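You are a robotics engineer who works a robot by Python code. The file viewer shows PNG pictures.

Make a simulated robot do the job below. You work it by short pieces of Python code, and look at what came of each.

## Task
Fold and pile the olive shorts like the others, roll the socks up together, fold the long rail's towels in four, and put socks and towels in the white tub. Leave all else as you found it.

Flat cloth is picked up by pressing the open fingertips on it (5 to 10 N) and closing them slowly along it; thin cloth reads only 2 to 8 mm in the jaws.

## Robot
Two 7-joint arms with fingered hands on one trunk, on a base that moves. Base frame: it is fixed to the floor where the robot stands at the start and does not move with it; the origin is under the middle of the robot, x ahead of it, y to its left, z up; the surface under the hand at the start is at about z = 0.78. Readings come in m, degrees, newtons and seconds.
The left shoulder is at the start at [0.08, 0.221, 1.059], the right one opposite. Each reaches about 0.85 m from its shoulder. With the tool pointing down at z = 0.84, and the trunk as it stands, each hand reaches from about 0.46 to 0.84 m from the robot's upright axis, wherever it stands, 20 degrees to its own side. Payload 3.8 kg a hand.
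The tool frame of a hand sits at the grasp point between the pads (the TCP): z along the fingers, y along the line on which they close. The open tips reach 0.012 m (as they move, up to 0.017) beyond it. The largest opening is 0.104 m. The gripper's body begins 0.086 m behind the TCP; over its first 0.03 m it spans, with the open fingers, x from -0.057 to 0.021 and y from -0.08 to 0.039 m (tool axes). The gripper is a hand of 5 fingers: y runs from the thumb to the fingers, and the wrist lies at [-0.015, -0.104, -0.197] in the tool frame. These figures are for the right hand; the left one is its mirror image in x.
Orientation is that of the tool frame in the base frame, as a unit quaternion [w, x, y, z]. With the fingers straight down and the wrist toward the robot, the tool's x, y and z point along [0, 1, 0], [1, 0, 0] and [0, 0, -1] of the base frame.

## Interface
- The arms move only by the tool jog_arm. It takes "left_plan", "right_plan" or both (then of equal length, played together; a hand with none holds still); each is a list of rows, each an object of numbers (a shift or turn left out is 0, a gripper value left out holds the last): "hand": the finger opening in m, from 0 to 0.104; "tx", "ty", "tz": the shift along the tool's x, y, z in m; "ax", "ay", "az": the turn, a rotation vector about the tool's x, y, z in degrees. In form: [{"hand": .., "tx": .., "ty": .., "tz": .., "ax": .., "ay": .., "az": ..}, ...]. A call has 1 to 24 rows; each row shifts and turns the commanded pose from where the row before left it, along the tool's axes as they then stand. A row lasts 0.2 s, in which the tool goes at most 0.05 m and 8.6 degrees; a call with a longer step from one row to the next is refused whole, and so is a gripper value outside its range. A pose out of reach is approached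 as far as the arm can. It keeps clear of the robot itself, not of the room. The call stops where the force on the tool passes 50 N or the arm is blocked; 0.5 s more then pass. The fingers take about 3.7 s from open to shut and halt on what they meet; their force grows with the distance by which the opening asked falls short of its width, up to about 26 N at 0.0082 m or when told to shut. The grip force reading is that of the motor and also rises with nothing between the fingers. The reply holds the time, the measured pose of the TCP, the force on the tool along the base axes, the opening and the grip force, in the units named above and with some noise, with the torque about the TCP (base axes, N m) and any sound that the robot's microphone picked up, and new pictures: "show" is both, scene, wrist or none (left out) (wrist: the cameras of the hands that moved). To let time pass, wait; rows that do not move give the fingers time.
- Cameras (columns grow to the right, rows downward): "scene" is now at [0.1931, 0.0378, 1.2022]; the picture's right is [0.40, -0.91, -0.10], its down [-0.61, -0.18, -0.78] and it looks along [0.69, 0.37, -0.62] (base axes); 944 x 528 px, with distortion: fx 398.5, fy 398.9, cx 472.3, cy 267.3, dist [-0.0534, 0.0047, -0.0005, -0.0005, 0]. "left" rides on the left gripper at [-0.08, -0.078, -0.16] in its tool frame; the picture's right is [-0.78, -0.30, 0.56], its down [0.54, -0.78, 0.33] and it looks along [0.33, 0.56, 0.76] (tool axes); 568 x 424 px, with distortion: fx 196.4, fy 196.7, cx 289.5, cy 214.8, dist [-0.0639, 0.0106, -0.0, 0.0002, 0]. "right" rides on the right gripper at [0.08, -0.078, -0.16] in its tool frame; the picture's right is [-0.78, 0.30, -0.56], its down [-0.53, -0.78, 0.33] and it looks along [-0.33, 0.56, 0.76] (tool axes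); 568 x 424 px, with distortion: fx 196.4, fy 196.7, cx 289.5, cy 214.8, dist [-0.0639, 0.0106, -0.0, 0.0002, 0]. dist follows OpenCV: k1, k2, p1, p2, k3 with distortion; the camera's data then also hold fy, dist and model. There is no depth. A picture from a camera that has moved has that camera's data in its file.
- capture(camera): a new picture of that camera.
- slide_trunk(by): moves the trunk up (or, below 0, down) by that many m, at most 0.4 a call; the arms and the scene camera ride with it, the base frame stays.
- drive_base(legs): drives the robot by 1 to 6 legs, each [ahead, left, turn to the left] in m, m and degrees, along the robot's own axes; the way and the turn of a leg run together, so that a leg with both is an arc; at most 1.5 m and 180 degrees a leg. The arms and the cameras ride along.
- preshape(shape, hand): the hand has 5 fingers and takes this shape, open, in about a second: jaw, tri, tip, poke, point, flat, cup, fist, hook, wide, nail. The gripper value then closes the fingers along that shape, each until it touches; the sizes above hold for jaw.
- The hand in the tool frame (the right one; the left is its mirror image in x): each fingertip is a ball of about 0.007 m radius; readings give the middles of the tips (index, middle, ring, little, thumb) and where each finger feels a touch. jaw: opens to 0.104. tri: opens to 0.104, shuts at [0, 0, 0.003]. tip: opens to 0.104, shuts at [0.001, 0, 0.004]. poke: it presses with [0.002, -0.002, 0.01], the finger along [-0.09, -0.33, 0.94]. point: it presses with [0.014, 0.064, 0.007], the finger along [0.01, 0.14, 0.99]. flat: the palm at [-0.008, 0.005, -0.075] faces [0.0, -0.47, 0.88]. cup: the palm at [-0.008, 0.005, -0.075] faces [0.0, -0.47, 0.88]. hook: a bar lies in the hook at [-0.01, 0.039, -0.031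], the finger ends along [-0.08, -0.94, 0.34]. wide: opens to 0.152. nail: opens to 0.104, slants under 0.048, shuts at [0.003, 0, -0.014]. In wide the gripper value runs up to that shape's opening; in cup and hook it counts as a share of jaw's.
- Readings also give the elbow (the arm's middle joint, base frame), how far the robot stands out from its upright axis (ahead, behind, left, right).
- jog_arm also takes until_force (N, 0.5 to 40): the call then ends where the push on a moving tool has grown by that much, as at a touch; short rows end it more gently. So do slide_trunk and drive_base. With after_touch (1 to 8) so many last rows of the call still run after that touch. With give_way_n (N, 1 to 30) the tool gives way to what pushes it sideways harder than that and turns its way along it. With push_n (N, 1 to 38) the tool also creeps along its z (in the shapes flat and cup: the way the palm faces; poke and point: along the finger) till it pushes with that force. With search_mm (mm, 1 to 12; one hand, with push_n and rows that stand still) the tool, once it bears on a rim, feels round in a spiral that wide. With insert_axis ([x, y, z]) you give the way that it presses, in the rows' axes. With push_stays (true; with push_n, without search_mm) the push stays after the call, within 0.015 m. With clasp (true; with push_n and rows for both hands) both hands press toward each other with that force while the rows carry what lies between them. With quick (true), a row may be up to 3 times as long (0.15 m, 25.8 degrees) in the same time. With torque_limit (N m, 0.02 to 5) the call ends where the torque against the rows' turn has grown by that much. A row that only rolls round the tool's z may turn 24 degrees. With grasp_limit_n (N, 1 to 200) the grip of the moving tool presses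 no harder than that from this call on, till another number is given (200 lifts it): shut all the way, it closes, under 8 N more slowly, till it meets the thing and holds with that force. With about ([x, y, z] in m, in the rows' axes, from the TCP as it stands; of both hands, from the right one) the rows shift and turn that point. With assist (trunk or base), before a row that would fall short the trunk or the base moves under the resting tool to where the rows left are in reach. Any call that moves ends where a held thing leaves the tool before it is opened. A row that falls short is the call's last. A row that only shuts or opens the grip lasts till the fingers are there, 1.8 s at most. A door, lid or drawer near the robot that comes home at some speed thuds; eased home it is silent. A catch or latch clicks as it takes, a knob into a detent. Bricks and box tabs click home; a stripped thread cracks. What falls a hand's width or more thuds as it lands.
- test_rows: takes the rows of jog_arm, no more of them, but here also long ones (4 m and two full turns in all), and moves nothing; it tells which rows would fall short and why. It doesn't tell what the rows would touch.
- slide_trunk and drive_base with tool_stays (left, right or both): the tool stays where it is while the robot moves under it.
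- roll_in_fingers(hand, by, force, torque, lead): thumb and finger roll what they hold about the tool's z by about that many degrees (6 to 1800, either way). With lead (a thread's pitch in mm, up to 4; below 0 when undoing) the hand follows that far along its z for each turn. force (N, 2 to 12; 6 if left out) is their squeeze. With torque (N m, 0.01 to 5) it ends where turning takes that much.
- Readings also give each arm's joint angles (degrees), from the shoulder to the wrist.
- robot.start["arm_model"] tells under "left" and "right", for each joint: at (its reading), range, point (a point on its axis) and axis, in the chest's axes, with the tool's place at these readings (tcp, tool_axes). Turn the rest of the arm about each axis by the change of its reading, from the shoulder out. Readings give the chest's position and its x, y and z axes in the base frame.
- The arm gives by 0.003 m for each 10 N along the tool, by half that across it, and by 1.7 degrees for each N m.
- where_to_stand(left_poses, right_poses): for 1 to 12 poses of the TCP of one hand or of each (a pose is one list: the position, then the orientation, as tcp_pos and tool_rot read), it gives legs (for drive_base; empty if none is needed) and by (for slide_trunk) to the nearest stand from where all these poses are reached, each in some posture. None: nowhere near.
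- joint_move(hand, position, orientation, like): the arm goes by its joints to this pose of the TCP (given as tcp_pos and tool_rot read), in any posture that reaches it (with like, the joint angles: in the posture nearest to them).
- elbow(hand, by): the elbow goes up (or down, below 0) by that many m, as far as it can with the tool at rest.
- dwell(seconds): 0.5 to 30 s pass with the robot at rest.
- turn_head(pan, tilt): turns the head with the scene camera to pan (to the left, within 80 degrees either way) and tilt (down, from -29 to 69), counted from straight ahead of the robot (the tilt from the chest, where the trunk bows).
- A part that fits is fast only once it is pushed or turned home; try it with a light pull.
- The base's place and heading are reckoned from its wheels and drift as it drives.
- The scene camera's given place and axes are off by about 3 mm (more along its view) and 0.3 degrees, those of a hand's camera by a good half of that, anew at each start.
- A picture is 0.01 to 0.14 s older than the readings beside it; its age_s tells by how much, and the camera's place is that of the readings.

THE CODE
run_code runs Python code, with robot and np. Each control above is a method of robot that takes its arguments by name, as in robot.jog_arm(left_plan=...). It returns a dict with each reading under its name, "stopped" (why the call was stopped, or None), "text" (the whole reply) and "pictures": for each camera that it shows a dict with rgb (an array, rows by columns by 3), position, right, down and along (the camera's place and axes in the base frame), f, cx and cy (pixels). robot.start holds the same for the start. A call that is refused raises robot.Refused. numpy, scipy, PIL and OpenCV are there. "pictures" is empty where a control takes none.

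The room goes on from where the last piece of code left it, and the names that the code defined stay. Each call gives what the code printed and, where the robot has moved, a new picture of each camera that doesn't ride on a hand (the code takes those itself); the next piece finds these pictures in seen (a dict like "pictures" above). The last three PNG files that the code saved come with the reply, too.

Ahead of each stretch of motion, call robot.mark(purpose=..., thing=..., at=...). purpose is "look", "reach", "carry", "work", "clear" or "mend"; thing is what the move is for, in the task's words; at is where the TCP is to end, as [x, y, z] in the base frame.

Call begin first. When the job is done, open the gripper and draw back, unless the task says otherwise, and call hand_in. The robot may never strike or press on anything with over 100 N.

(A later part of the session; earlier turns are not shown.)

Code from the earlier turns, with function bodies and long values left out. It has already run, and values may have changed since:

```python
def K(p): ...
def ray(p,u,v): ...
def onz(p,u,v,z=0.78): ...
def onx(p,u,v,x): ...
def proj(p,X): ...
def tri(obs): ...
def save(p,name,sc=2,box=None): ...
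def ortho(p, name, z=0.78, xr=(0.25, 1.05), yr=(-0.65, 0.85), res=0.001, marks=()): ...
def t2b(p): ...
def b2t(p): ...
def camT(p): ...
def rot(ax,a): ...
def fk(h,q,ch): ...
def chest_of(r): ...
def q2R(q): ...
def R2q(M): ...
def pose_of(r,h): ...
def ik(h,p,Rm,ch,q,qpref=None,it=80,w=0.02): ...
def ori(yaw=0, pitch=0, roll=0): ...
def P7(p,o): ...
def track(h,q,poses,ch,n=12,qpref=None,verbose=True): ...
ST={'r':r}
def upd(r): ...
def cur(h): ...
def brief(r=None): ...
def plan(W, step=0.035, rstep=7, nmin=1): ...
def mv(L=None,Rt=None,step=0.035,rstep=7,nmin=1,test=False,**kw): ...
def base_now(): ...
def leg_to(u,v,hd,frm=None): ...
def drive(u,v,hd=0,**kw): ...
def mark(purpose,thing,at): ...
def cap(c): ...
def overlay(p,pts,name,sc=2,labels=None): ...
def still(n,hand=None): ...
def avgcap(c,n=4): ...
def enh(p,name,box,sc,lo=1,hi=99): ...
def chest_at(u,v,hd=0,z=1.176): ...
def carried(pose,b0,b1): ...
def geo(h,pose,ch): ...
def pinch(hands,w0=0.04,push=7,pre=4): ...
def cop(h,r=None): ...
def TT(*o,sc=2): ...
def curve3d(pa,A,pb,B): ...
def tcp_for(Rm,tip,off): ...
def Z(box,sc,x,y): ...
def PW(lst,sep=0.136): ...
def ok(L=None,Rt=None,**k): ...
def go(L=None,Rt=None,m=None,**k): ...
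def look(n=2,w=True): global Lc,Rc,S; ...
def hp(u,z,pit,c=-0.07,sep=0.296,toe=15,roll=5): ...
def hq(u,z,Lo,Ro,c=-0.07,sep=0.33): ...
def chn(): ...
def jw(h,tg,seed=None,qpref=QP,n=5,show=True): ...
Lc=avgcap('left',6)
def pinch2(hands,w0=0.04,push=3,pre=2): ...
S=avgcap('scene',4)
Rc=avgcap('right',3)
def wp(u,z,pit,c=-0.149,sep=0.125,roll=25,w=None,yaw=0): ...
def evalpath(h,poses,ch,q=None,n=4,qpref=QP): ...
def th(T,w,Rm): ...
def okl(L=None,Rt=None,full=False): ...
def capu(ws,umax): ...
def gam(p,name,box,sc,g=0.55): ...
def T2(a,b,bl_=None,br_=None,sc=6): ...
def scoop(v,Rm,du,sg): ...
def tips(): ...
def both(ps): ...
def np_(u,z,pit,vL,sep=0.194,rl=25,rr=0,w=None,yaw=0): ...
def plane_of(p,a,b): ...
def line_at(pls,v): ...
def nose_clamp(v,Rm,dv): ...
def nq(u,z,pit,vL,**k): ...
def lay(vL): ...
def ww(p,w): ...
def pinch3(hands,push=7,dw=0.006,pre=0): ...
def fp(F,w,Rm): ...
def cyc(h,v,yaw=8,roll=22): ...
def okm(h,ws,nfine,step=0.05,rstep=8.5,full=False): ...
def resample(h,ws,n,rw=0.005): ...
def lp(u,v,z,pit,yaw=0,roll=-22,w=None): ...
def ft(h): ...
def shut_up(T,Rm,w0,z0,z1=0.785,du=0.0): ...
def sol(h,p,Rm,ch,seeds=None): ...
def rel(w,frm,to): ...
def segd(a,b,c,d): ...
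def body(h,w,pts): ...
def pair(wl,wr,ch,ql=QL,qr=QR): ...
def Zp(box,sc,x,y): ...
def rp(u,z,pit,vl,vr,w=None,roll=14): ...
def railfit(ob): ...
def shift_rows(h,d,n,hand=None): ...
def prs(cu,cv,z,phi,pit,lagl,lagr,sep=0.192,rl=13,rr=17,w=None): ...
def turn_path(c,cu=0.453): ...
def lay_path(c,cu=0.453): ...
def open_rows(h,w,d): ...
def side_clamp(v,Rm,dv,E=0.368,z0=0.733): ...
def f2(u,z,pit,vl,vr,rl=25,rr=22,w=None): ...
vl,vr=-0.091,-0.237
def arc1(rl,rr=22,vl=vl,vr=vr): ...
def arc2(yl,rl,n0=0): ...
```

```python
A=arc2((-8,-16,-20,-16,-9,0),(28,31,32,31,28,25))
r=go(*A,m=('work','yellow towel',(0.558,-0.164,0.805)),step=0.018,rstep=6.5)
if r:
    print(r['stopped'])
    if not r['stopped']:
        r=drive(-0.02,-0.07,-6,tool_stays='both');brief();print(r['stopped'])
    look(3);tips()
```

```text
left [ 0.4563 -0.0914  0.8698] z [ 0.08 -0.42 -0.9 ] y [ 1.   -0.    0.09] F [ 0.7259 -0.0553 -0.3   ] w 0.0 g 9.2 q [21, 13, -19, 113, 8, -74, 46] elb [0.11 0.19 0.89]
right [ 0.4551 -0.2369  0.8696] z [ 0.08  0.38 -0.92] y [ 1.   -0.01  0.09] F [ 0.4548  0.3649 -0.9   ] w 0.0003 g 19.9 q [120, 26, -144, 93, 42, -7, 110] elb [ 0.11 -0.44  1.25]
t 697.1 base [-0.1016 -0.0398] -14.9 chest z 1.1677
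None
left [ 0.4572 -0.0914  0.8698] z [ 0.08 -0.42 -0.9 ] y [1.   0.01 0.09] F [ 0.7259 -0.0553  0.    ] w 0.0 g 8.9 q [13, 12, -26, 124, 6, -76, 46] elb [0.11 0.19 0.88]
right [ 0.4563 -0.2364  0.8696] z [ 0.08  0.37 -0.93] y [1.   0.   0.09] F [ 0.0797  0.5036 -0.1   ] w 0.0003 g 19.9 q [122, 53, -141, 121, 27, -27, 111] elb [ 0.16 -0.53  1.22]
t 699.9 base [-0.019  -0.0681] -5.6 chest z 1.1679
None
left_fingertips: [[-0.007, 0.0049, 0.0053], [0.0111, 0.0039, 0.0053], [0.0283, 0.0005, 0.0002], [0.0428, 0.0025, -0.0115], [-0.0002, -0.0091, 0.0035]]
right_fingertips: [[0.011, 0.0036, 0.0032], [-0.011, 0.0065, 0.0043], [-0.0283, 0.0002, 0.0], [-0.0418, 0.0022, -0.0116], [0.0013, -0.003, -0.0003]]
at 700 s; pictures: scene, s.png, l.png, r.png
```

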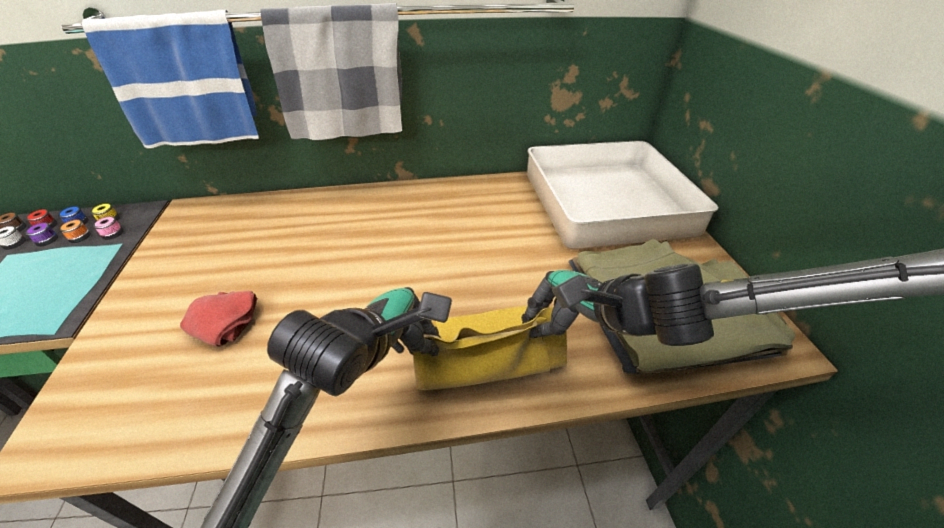

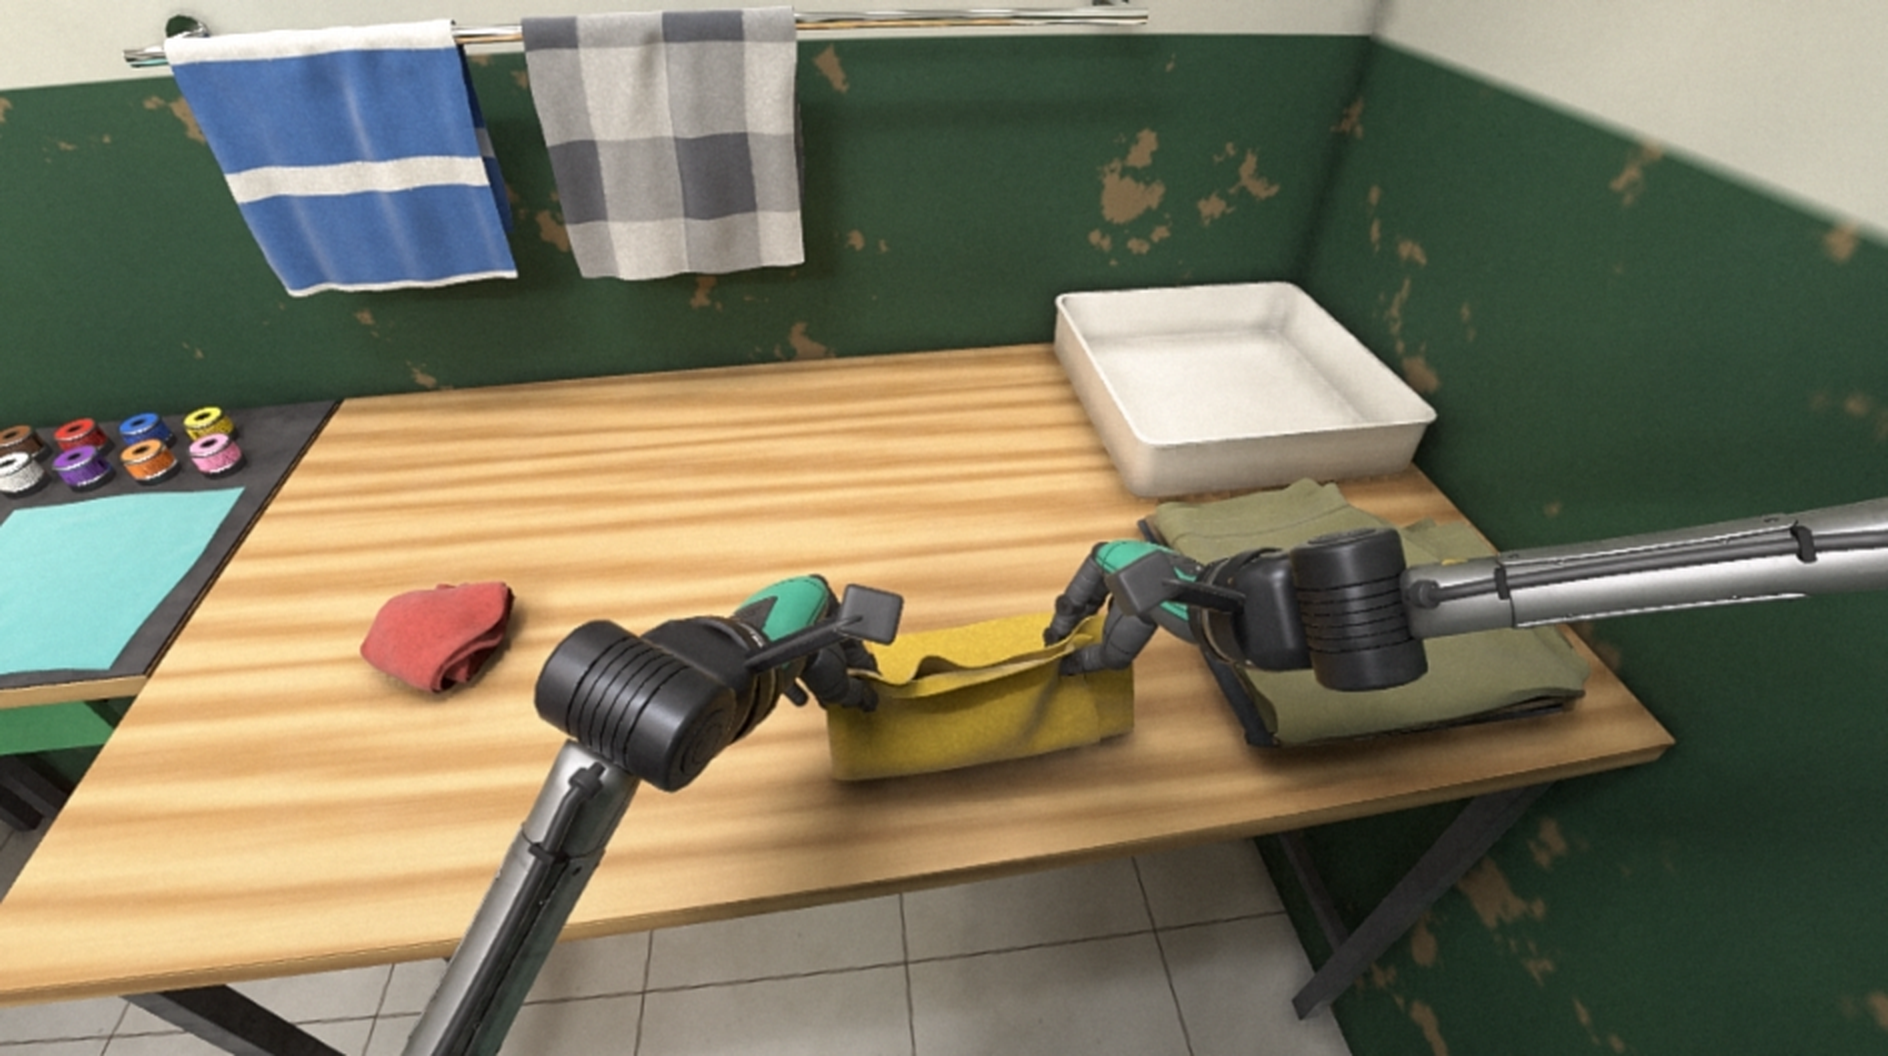

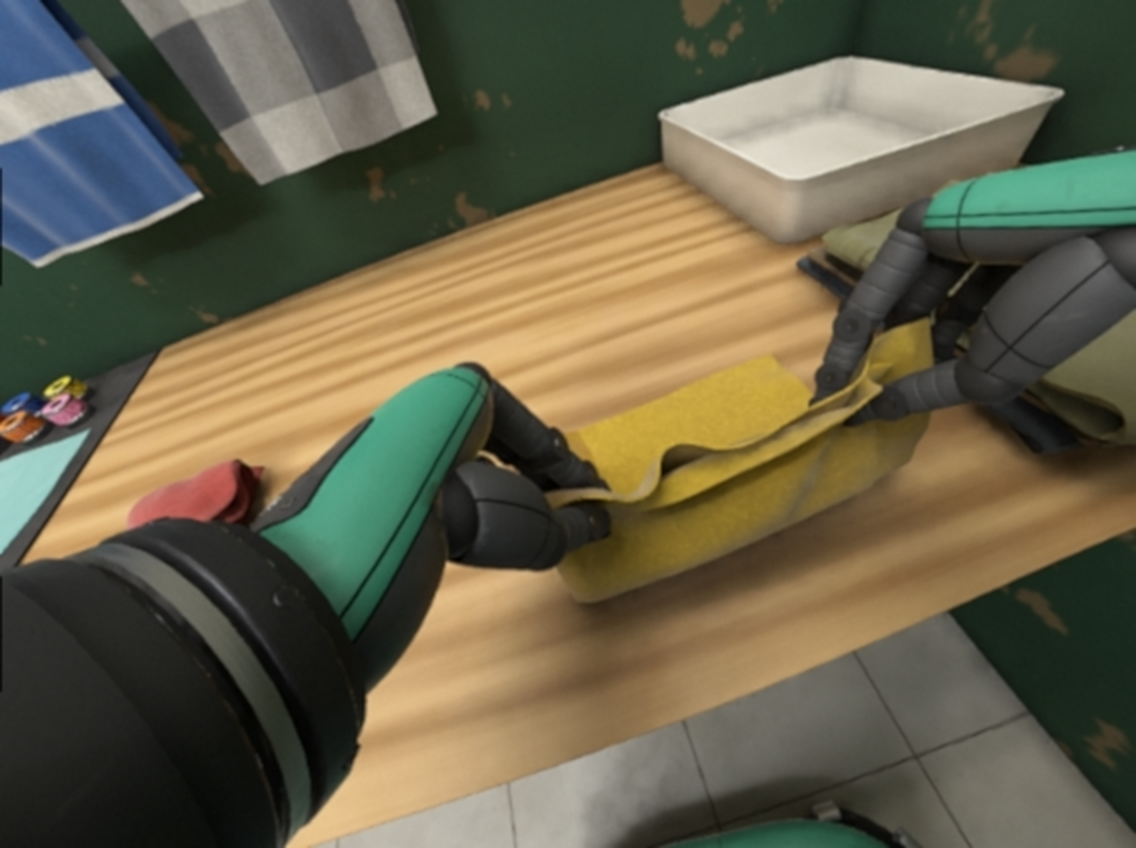

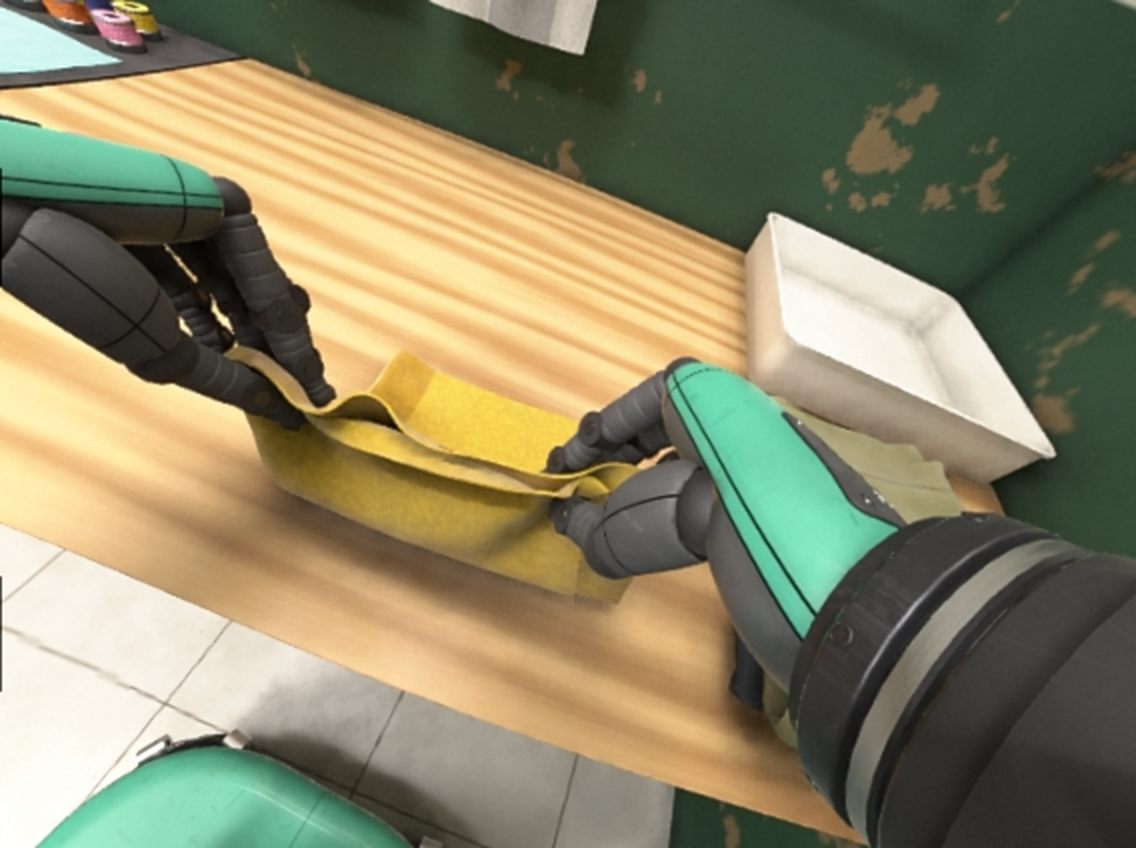

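```python
import inspect,time
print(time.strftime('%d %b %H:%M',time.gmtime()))
look('a')
print(brief())
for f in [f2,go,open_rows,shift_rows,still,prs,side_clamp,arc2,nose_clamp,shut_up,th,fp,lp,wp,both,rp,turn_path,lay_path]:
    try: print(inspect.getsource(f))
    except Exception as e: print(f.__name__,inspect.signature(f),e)
```

```text
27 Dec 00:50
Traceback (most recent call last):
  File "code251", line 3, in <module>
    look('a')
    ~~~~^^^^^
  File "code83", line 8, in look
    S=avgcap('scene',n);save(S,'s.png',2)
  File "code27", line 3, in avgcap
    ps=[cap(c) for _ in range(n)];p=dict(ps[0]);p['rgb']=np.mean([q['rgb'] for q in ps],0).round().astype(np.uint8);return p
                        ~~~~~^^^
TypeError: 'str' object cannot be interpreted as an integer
at 700 s; pictures: none, as the robot has not moved
```

```python
look(3)
print(brief())
```

```text
left [ 0.4572 -0.0914  0.8698] z [ 0.08 -0.42 -0.9 ] y [1.   0.01 0.09] F [ 0.7259 -0.0553  0.    ] w 0.0 g 8.9 q [13, 12, -26, 124, 6, -76, 46] elb [0.11 0.19 0.88]
right [ 0.4563 -0.2364  0.8696] z [ 0.08  0.37 -0.93] y [1.   0.   0.09] F [ 0.0797  0.5036 -0.1   ] w 0.0003 g 19.9 q [122, 53, -141, 121, 27, -27, 111] elb [ 0.16 -0.53  1.22]
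t 699.9 base [-0.019  -0.0681] -5.6 chest z 1.1679
None
at 700 s; pictures: s.png, l.png, r.png
```

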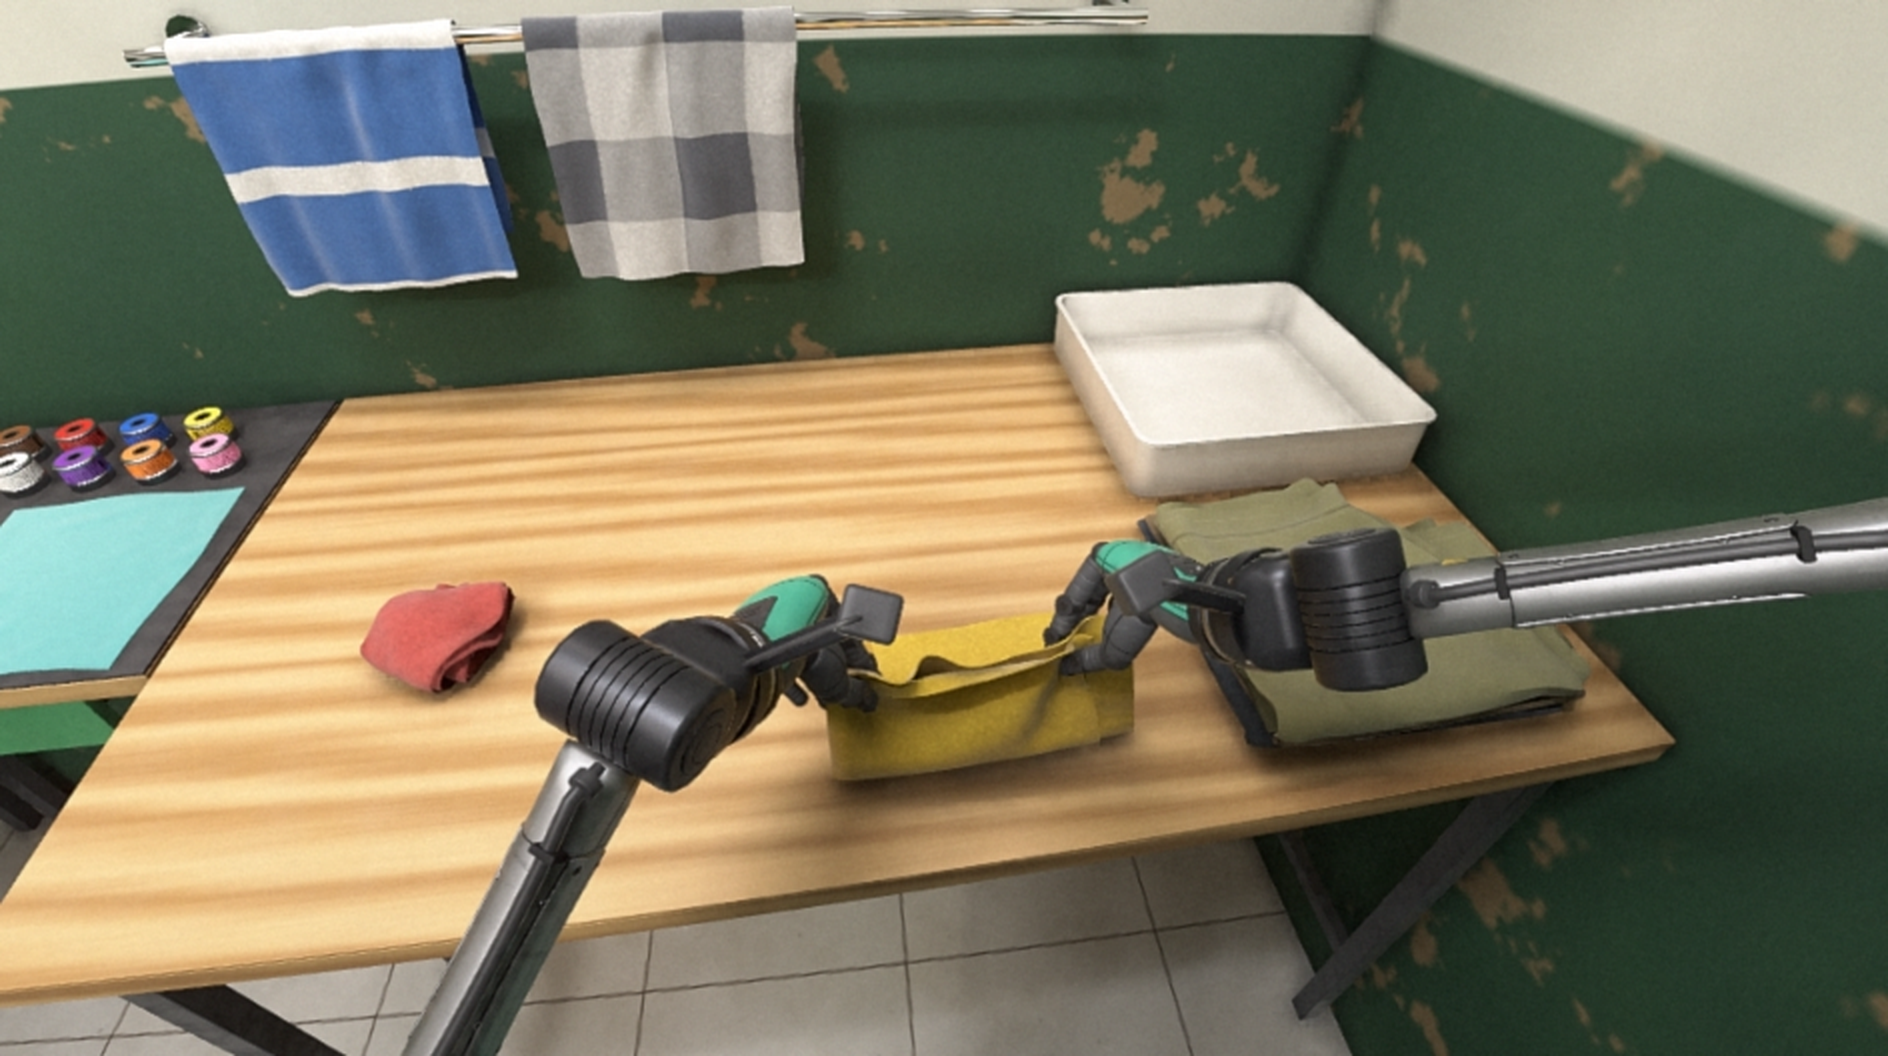

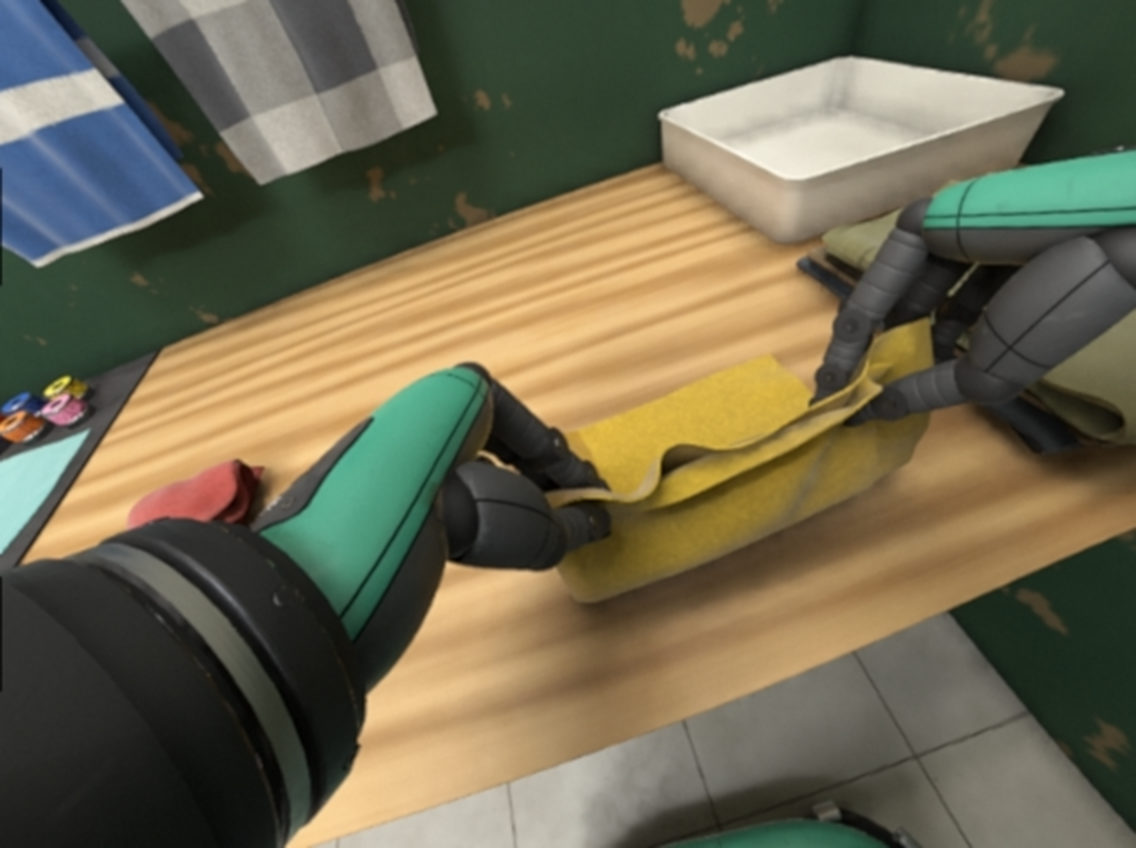

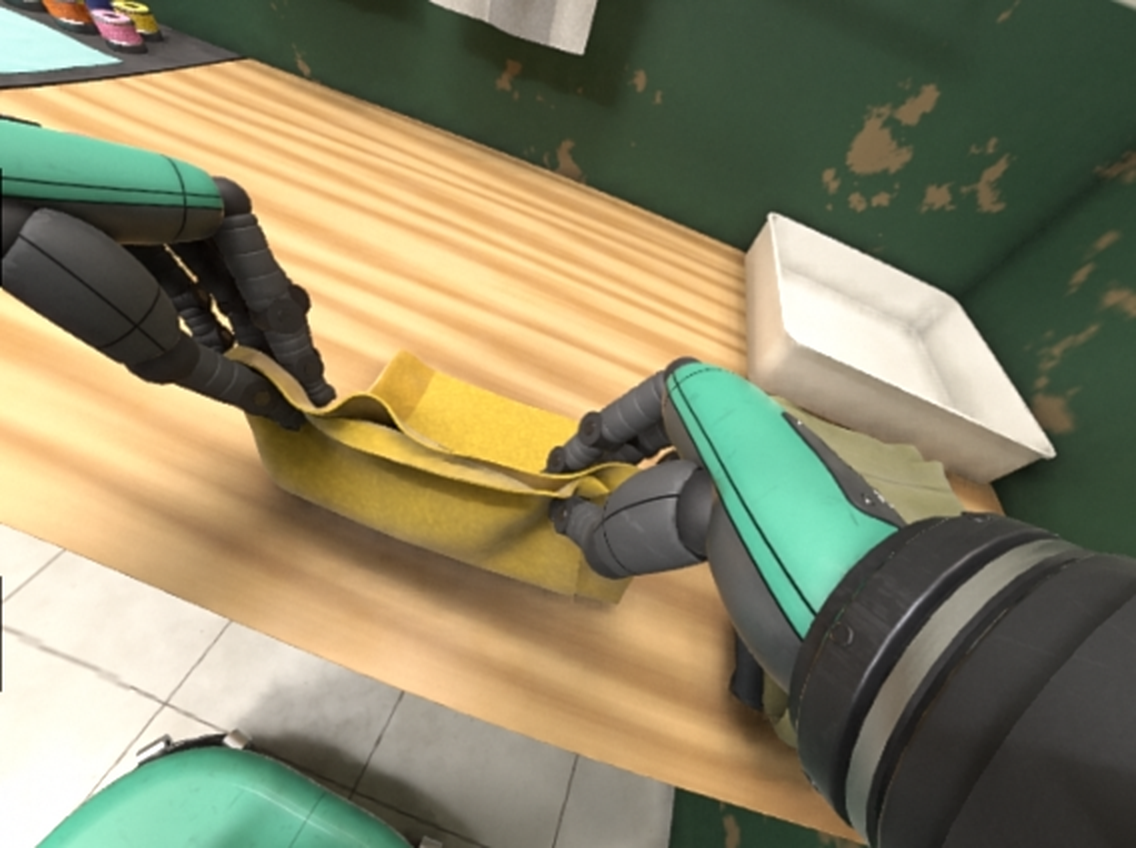

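```python
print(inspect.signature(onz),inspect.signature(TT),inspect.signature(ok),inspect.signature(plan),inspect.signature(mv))
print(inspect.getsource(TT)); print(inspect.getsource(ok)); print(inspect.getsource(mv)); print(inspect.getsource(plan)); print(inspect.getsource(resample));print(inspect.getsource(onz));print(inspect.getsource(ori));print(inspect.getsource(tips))
for p,x,y in [(S,1055,613),(S,895,633),(Lc,772,355),(Rc,400,350),(Rc,433,370)]:
    print(onz(p,x/2,y/2,0.784))
L,Rr=both([f2(0.49,0.862,-6,vl,vr),f2(0.525,0.84,-16,vl,vr),f2(0.548,0.818,-23,vl,vr),f2(0.556,0.807,-26,vl,vr)])
print(ok(L,Rr,step=0.015))
```

```text
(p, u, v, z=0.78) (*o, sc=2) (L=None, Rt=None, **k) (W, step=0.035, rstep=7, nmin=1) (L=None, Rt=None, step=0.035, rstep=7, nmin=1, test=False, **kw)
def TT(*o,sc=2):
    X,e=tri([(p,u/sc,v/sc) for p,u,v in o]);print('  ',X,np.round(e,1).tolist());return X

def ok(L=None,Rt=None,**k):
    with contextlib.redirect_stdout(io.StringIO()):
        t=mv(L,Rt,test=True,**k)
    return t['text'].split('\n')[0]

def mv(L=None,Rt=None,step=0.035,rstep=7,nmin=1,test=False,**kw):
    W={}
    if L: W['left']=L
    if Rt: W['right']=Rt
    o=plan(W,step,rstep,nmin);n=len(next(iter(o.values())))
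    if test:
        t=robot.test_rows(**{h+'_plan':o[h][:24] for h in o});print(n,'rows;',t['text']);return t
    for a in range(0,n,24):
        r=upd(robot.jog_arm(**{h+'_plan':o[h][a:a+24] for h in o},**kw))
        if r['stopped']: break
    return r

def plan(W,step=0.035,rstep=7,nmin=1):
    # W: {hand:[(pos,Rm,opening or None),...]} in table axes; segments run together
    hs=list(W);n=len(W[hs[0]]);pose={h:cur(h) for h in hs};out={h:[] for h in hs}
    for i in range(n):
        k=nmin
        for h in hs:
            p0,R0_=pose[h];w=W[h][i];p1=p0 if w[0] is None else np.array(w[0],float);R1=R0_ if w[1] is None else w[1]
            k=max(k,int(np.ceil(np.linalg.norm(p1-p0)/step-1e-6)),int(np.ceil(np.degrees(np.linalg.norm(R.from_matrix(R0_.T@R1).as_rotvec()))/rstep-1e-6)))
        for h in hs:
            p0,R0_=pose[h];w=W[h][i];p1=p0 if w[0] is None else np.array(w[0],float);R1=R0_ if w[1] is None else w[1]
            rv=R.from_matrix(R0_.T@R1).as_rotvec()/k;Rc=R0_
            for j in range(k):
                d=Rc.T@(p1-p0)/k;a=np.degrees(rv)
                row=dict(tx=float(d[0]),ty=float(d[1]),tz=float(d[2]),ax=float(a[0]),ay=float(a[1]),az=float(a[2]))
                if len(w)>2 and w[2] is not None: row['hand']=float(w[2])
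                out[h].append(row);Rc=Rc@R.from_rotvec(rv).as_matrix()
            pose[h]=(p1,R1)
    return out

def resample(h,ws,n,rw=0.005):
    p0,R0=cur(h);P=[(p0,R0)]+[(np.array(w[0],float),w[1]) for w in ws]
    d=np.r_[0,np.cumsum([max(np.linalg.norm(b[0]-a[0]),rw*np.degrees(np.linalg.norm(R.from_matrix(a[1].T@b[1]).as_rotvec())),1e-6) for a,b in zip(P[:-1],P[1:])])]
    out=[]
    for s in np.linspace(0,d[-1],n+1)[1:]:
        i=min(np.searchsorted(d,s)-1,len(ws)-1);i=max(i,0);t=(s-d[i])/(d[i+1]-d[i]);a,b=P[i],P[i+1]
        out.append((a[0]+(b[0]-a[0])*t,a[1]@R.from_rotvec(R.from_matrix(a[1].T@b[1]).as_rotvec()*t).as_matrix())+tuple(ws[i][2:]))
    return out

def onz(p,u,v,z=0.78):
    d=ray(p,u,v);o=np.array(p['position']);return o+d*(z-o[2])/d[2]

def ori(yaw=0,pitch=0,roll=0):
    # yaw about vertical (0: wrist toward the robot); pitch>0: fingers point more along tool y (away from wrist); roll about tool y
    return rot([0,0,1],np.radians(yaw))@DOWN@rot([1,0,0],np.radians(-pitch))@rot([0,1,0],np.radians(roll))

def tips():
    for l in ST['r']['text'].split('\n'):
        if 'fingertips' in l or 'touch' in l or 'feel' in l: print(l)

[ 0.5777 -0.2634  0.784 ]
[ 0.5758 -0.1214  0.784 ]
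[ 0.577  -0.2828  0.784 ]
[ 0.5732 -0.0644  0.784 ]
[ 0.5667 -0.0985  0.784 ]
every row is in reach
at 700 s; pictures: scene
```

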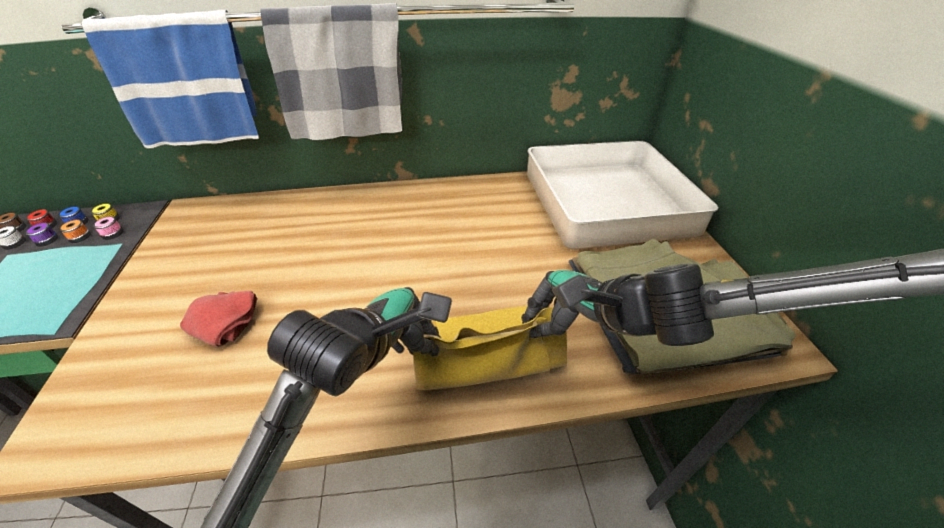

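```python
L,Rr=both([f2(0.49,0.862,-6,vl,vr,w=0),f2(0.522,0.84,-16,vl,vr,w=0),f2(0.544,0.819,-23,vl,vr,w=0),f2(0.552,0.808,-26,vl,vr,w=0)])
r=go(L,Rr,m=('work','yellow towel, second fold'),step=0.015)
tips();look(3)
```

```text
left [ 0.551  -0.0909  0.8081] z [-0.4  -0.42 -0.82] y [ 0.9  -0.   -0.44] F [ 0.952  -0.8853  0.6   ] w 0.0 g 9.0 q [46, 12, -32, 76, 38, -82, 47] elb [0.25 0.17 0.96]
right [ 0.5513 -0.2368  0.8084] z [-0.4   0.37 -0.84] y [ 0.9  -0.   -0.44] F [0.1735 0.4689 0.4   ] w 0.0003 g 20.5 q [98, 29, -120, 66, 116, -45, 32] elb [ 0.26 -0.44  1.15]
t 702.4 base [-0.0191 -0.0681] -5.6 chest z 1.1686
left_fingertips: [[-0.007, 0.0049, 0.0053], [0.0111, 0.0039, 0.0053], [0.0283, 0.0005, 0.0002], [0.0428, 0.0025, -0.0115], [-0.0002, -0.0091, 0.0035]]
right_fingertips: [[0.011, 0.0036, 0.0032], [-0.0109, 0.0057, 0.0034], [-0.0283, 0.0002, 0.0], [-0.0418, 0.0022, -0.0116], [0.0013, -0.003, -0.0003]]
at 702 s; pictures: scene, s.png, l.png, r.png
```

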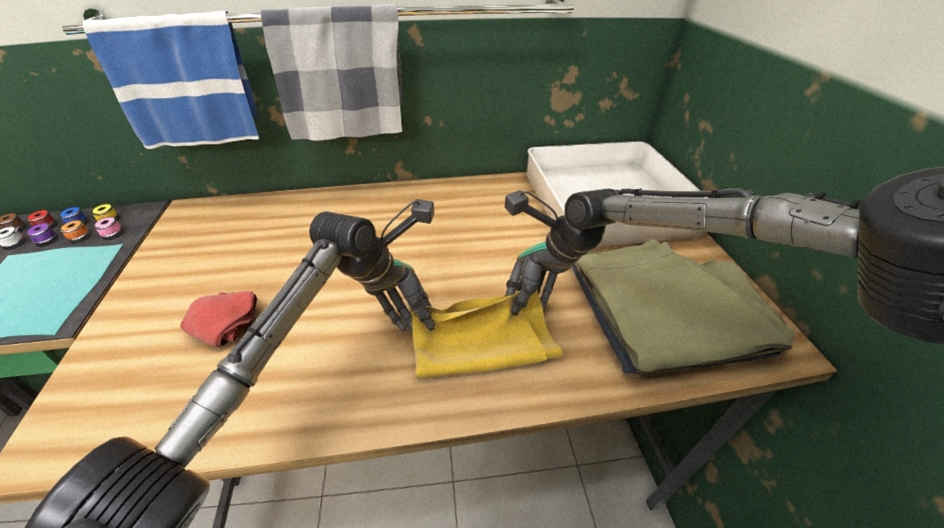

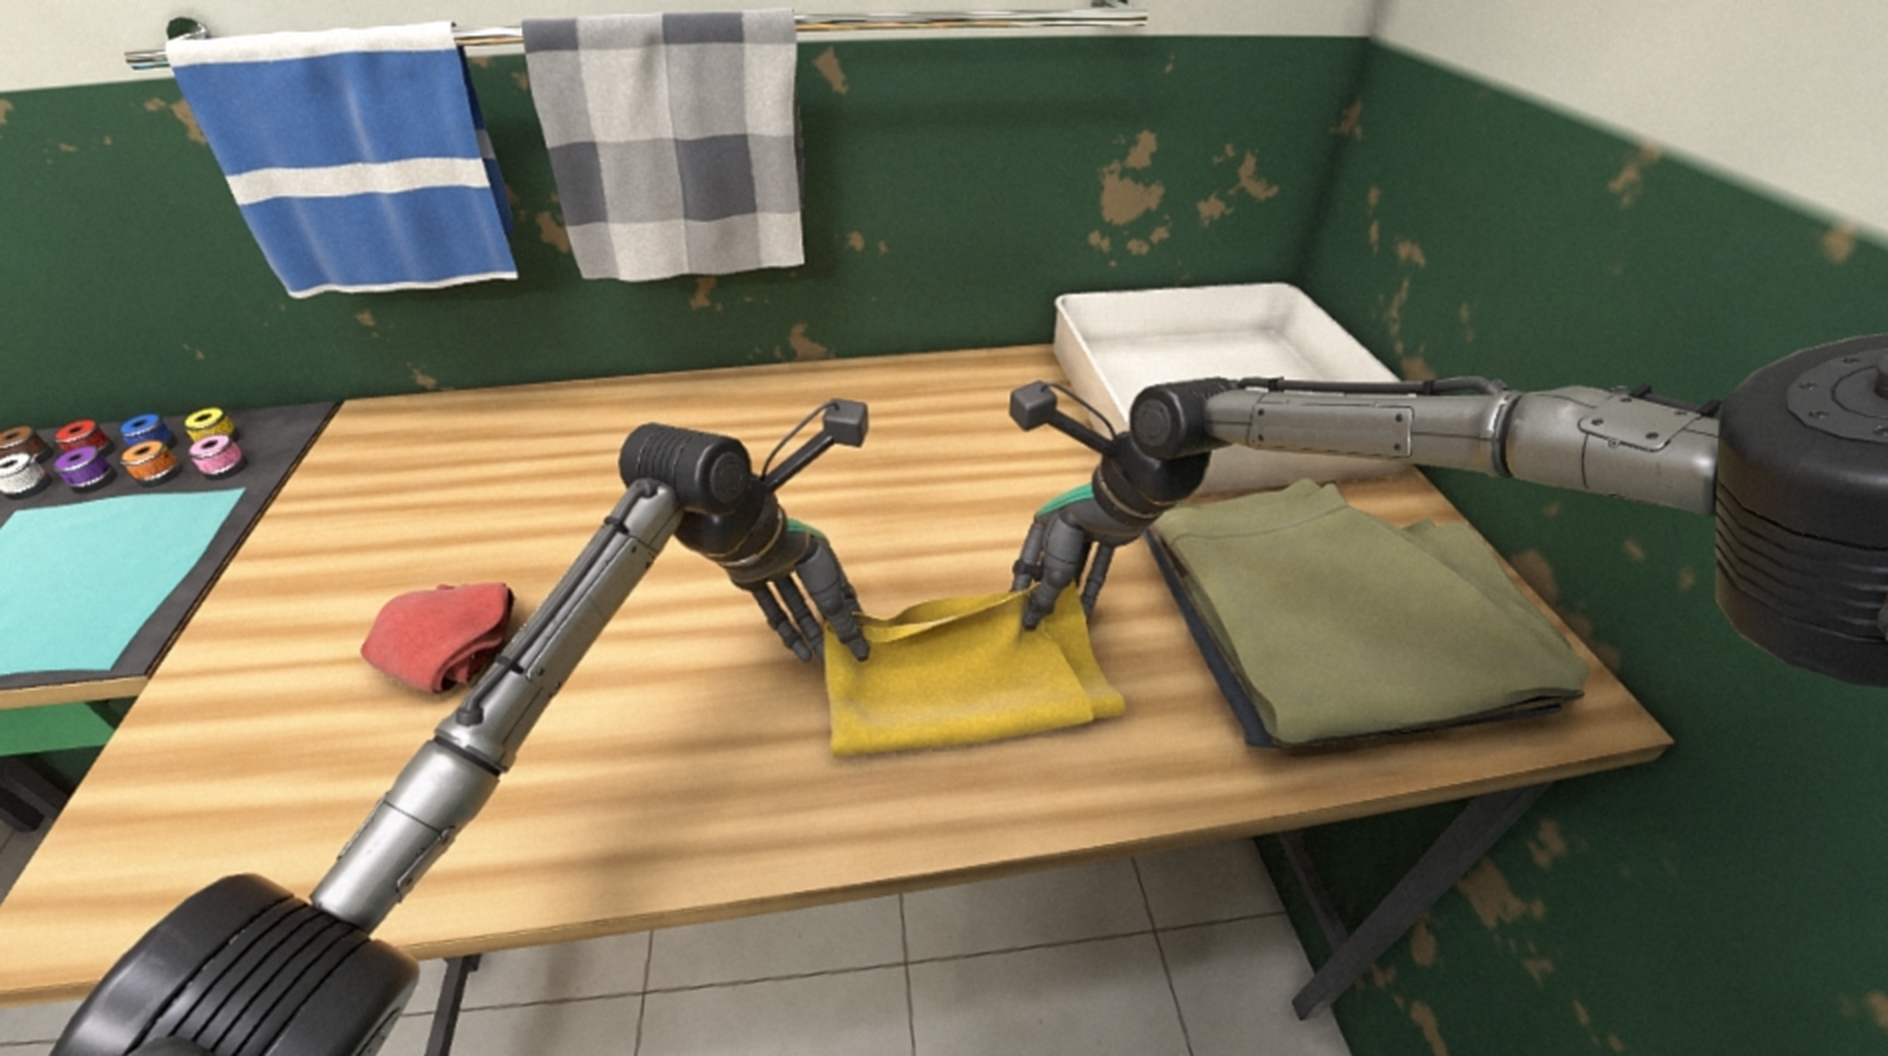

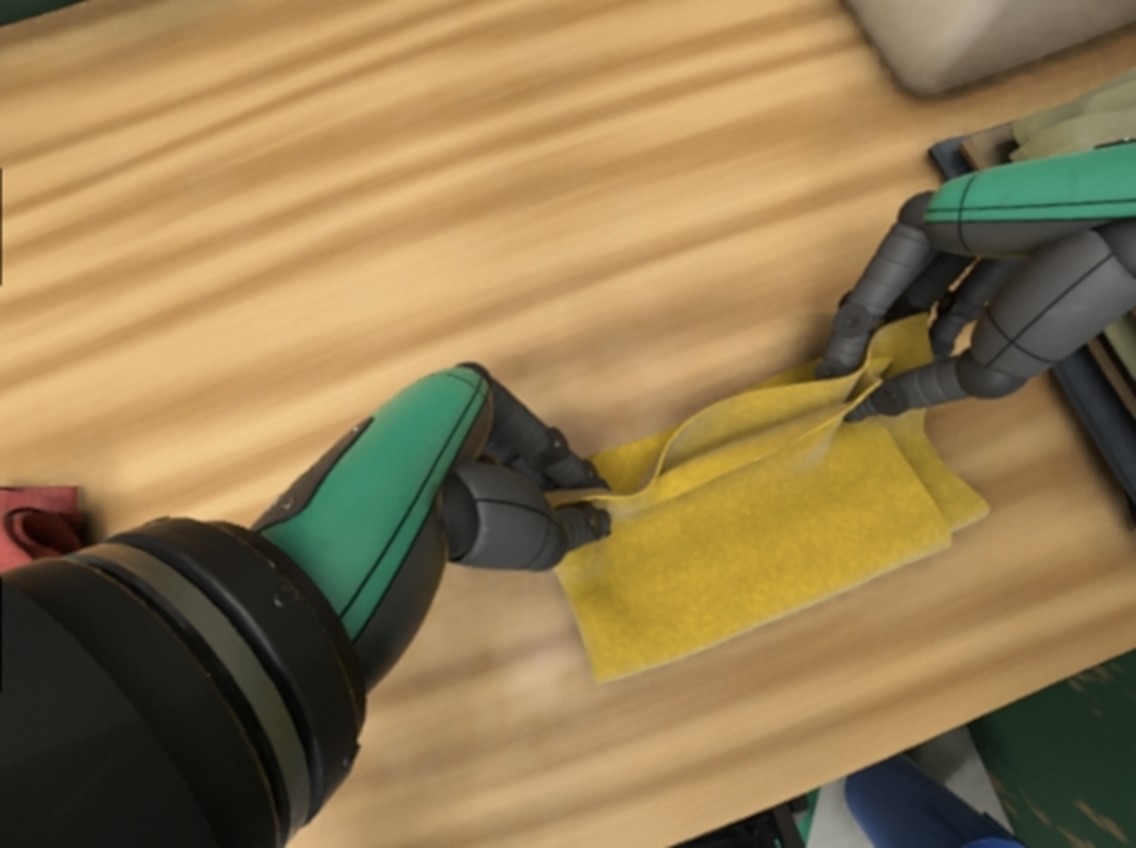

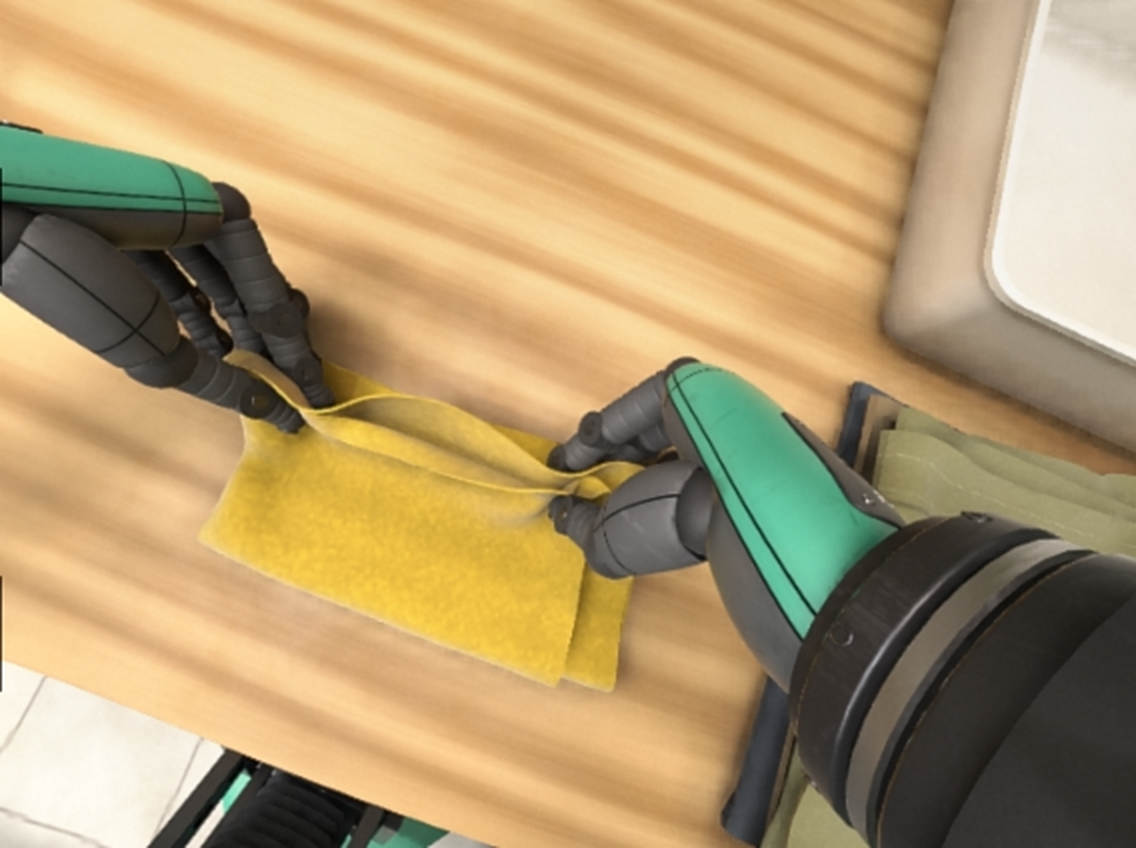

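```python
TT((Lc,598,680),(Rc,200,540),(S,832,755))
TT((Lc,950,545),(Rc,557,685),(S,1093,722))
TT((Lc,989,512),(Rc,613,690),(S,1124,712))
for p,x,y in [(Lc,600,452),(Lc,670,430),(Lc,780,375),(Rc,330,362),(Rc,390,388),(Rc,520,428)]:
    print(onz(p,x/2,y/2,0.784))
TT((Lc,925,315),(S,1076,587))
gam(S,'a.png',(380,270,600,400),6,1.0)
```

```text
[ 0.4609 -0.0632  0.7867] [[-0.5, 1.9], [0.6, -1.9], [1.1, 0.2]]
   [ 0.46   -0.2649  0.7894] [[-2.1, 1.0], [-0.5, -0.2], [1.4, -1.0]]
   [ 0.4669 -0.2934  0.7885] [[-3.0, 1.7], [-0.8, -0.4], [2.0, -1.7]]
[ 0.5746 -0.1074  0.784 ]
[ 0.5724 -0.1486  0.784 ]
[ 0.5797 -0.22    0.784 ]
[ 0.5717 -0.0846  0.784 ]
[ 0.5708 -0.1219  0.784 ]
[ 0.5771 -0.197   0.784 ]
   [ 0.5777 -0.2805  0.8186] [[-2.5, 2.6], [0.9, -1.5]]
at 702 s; pictures: a.png
```

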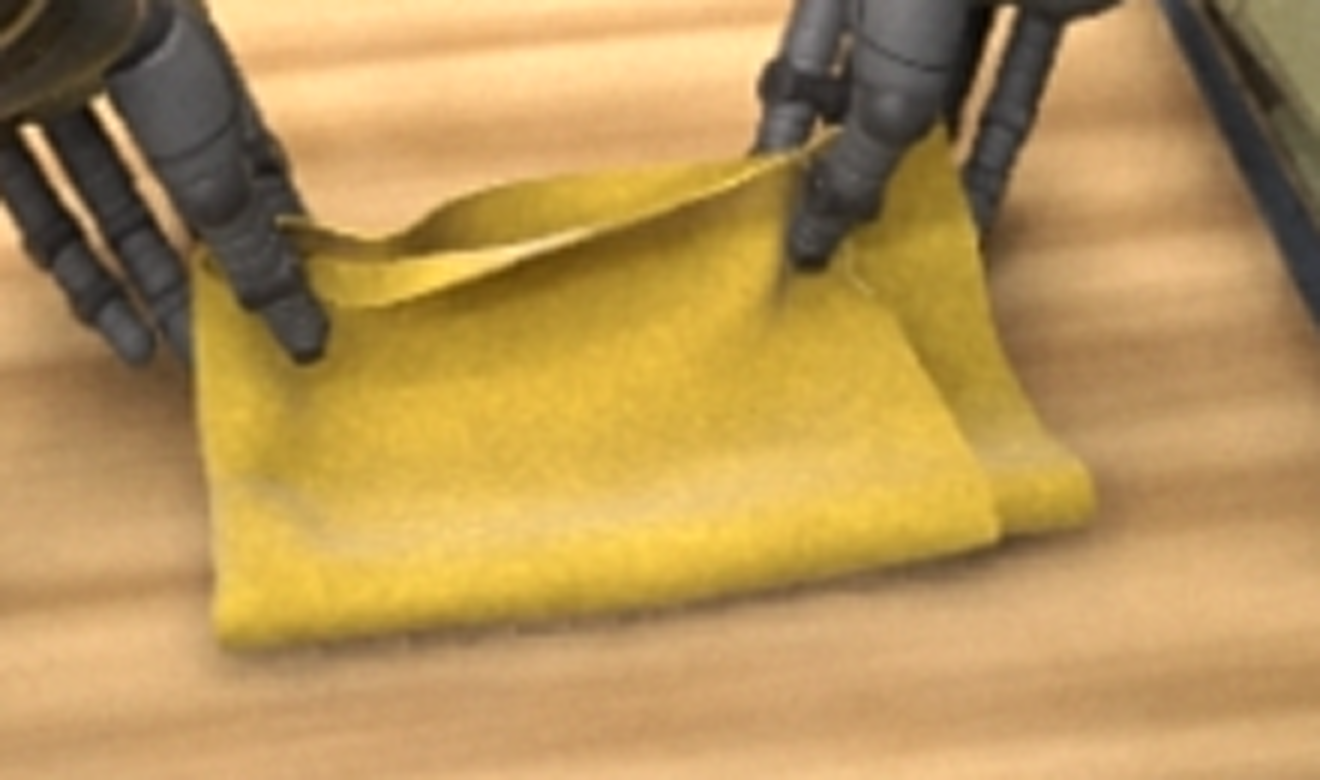

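```python
def rel2(du=0.04,w=0.032,n=8):
    out={}
    for h in ('left','right'):
        p,Rm=cur(h);F=p+Rm@np.array([0,0.007,0.004])
        ws=[fp(F+np.array([0.002,0,0.002]),0.012,Rm)]*2
        for s in np.linspace(0,1,n+1)[1:]:
            ws.append(fp(F+np.array([0.002+du*s,0,0.002+0.006*s]),0.012+(w-0.012)*min(1,s*1.6),Rm))
        out[h]=ws
    return out['left'],out['right']
L,Rr=rel2()
r=go(L,Rr,m=('clear','yellow towel'),step=0.02)
look(3)
```

```text
left [ 0.5792 -0.0911  0.8231] z [-0.4  -0.42 -0.82] y [ 0.9  -0.   -0.44] F [ 0.9173 -0.9791  0.5   ] w 0.0325 g 0.1 q [53, 12, -35, 68, 43, -80, 46] elb [0.28 0.17 0.98]
right [ 0.5798 -0.2363  0.8227] z [-0.4   0.37 -0.84] y [ 0.9  -0.   -0.44] F [0.1041 0.2814 0.3   ] w 0.0297 g 0.1 q [96, 24, -116, 56, 119, -50, 28] elb [ 0.27 -0.42  1.14]
t 704.9 base [-0.0191 -0.0681] -5.6 chest z 1.1675
at 705 s; pictures: scene, s.png, l.png, r.png
```

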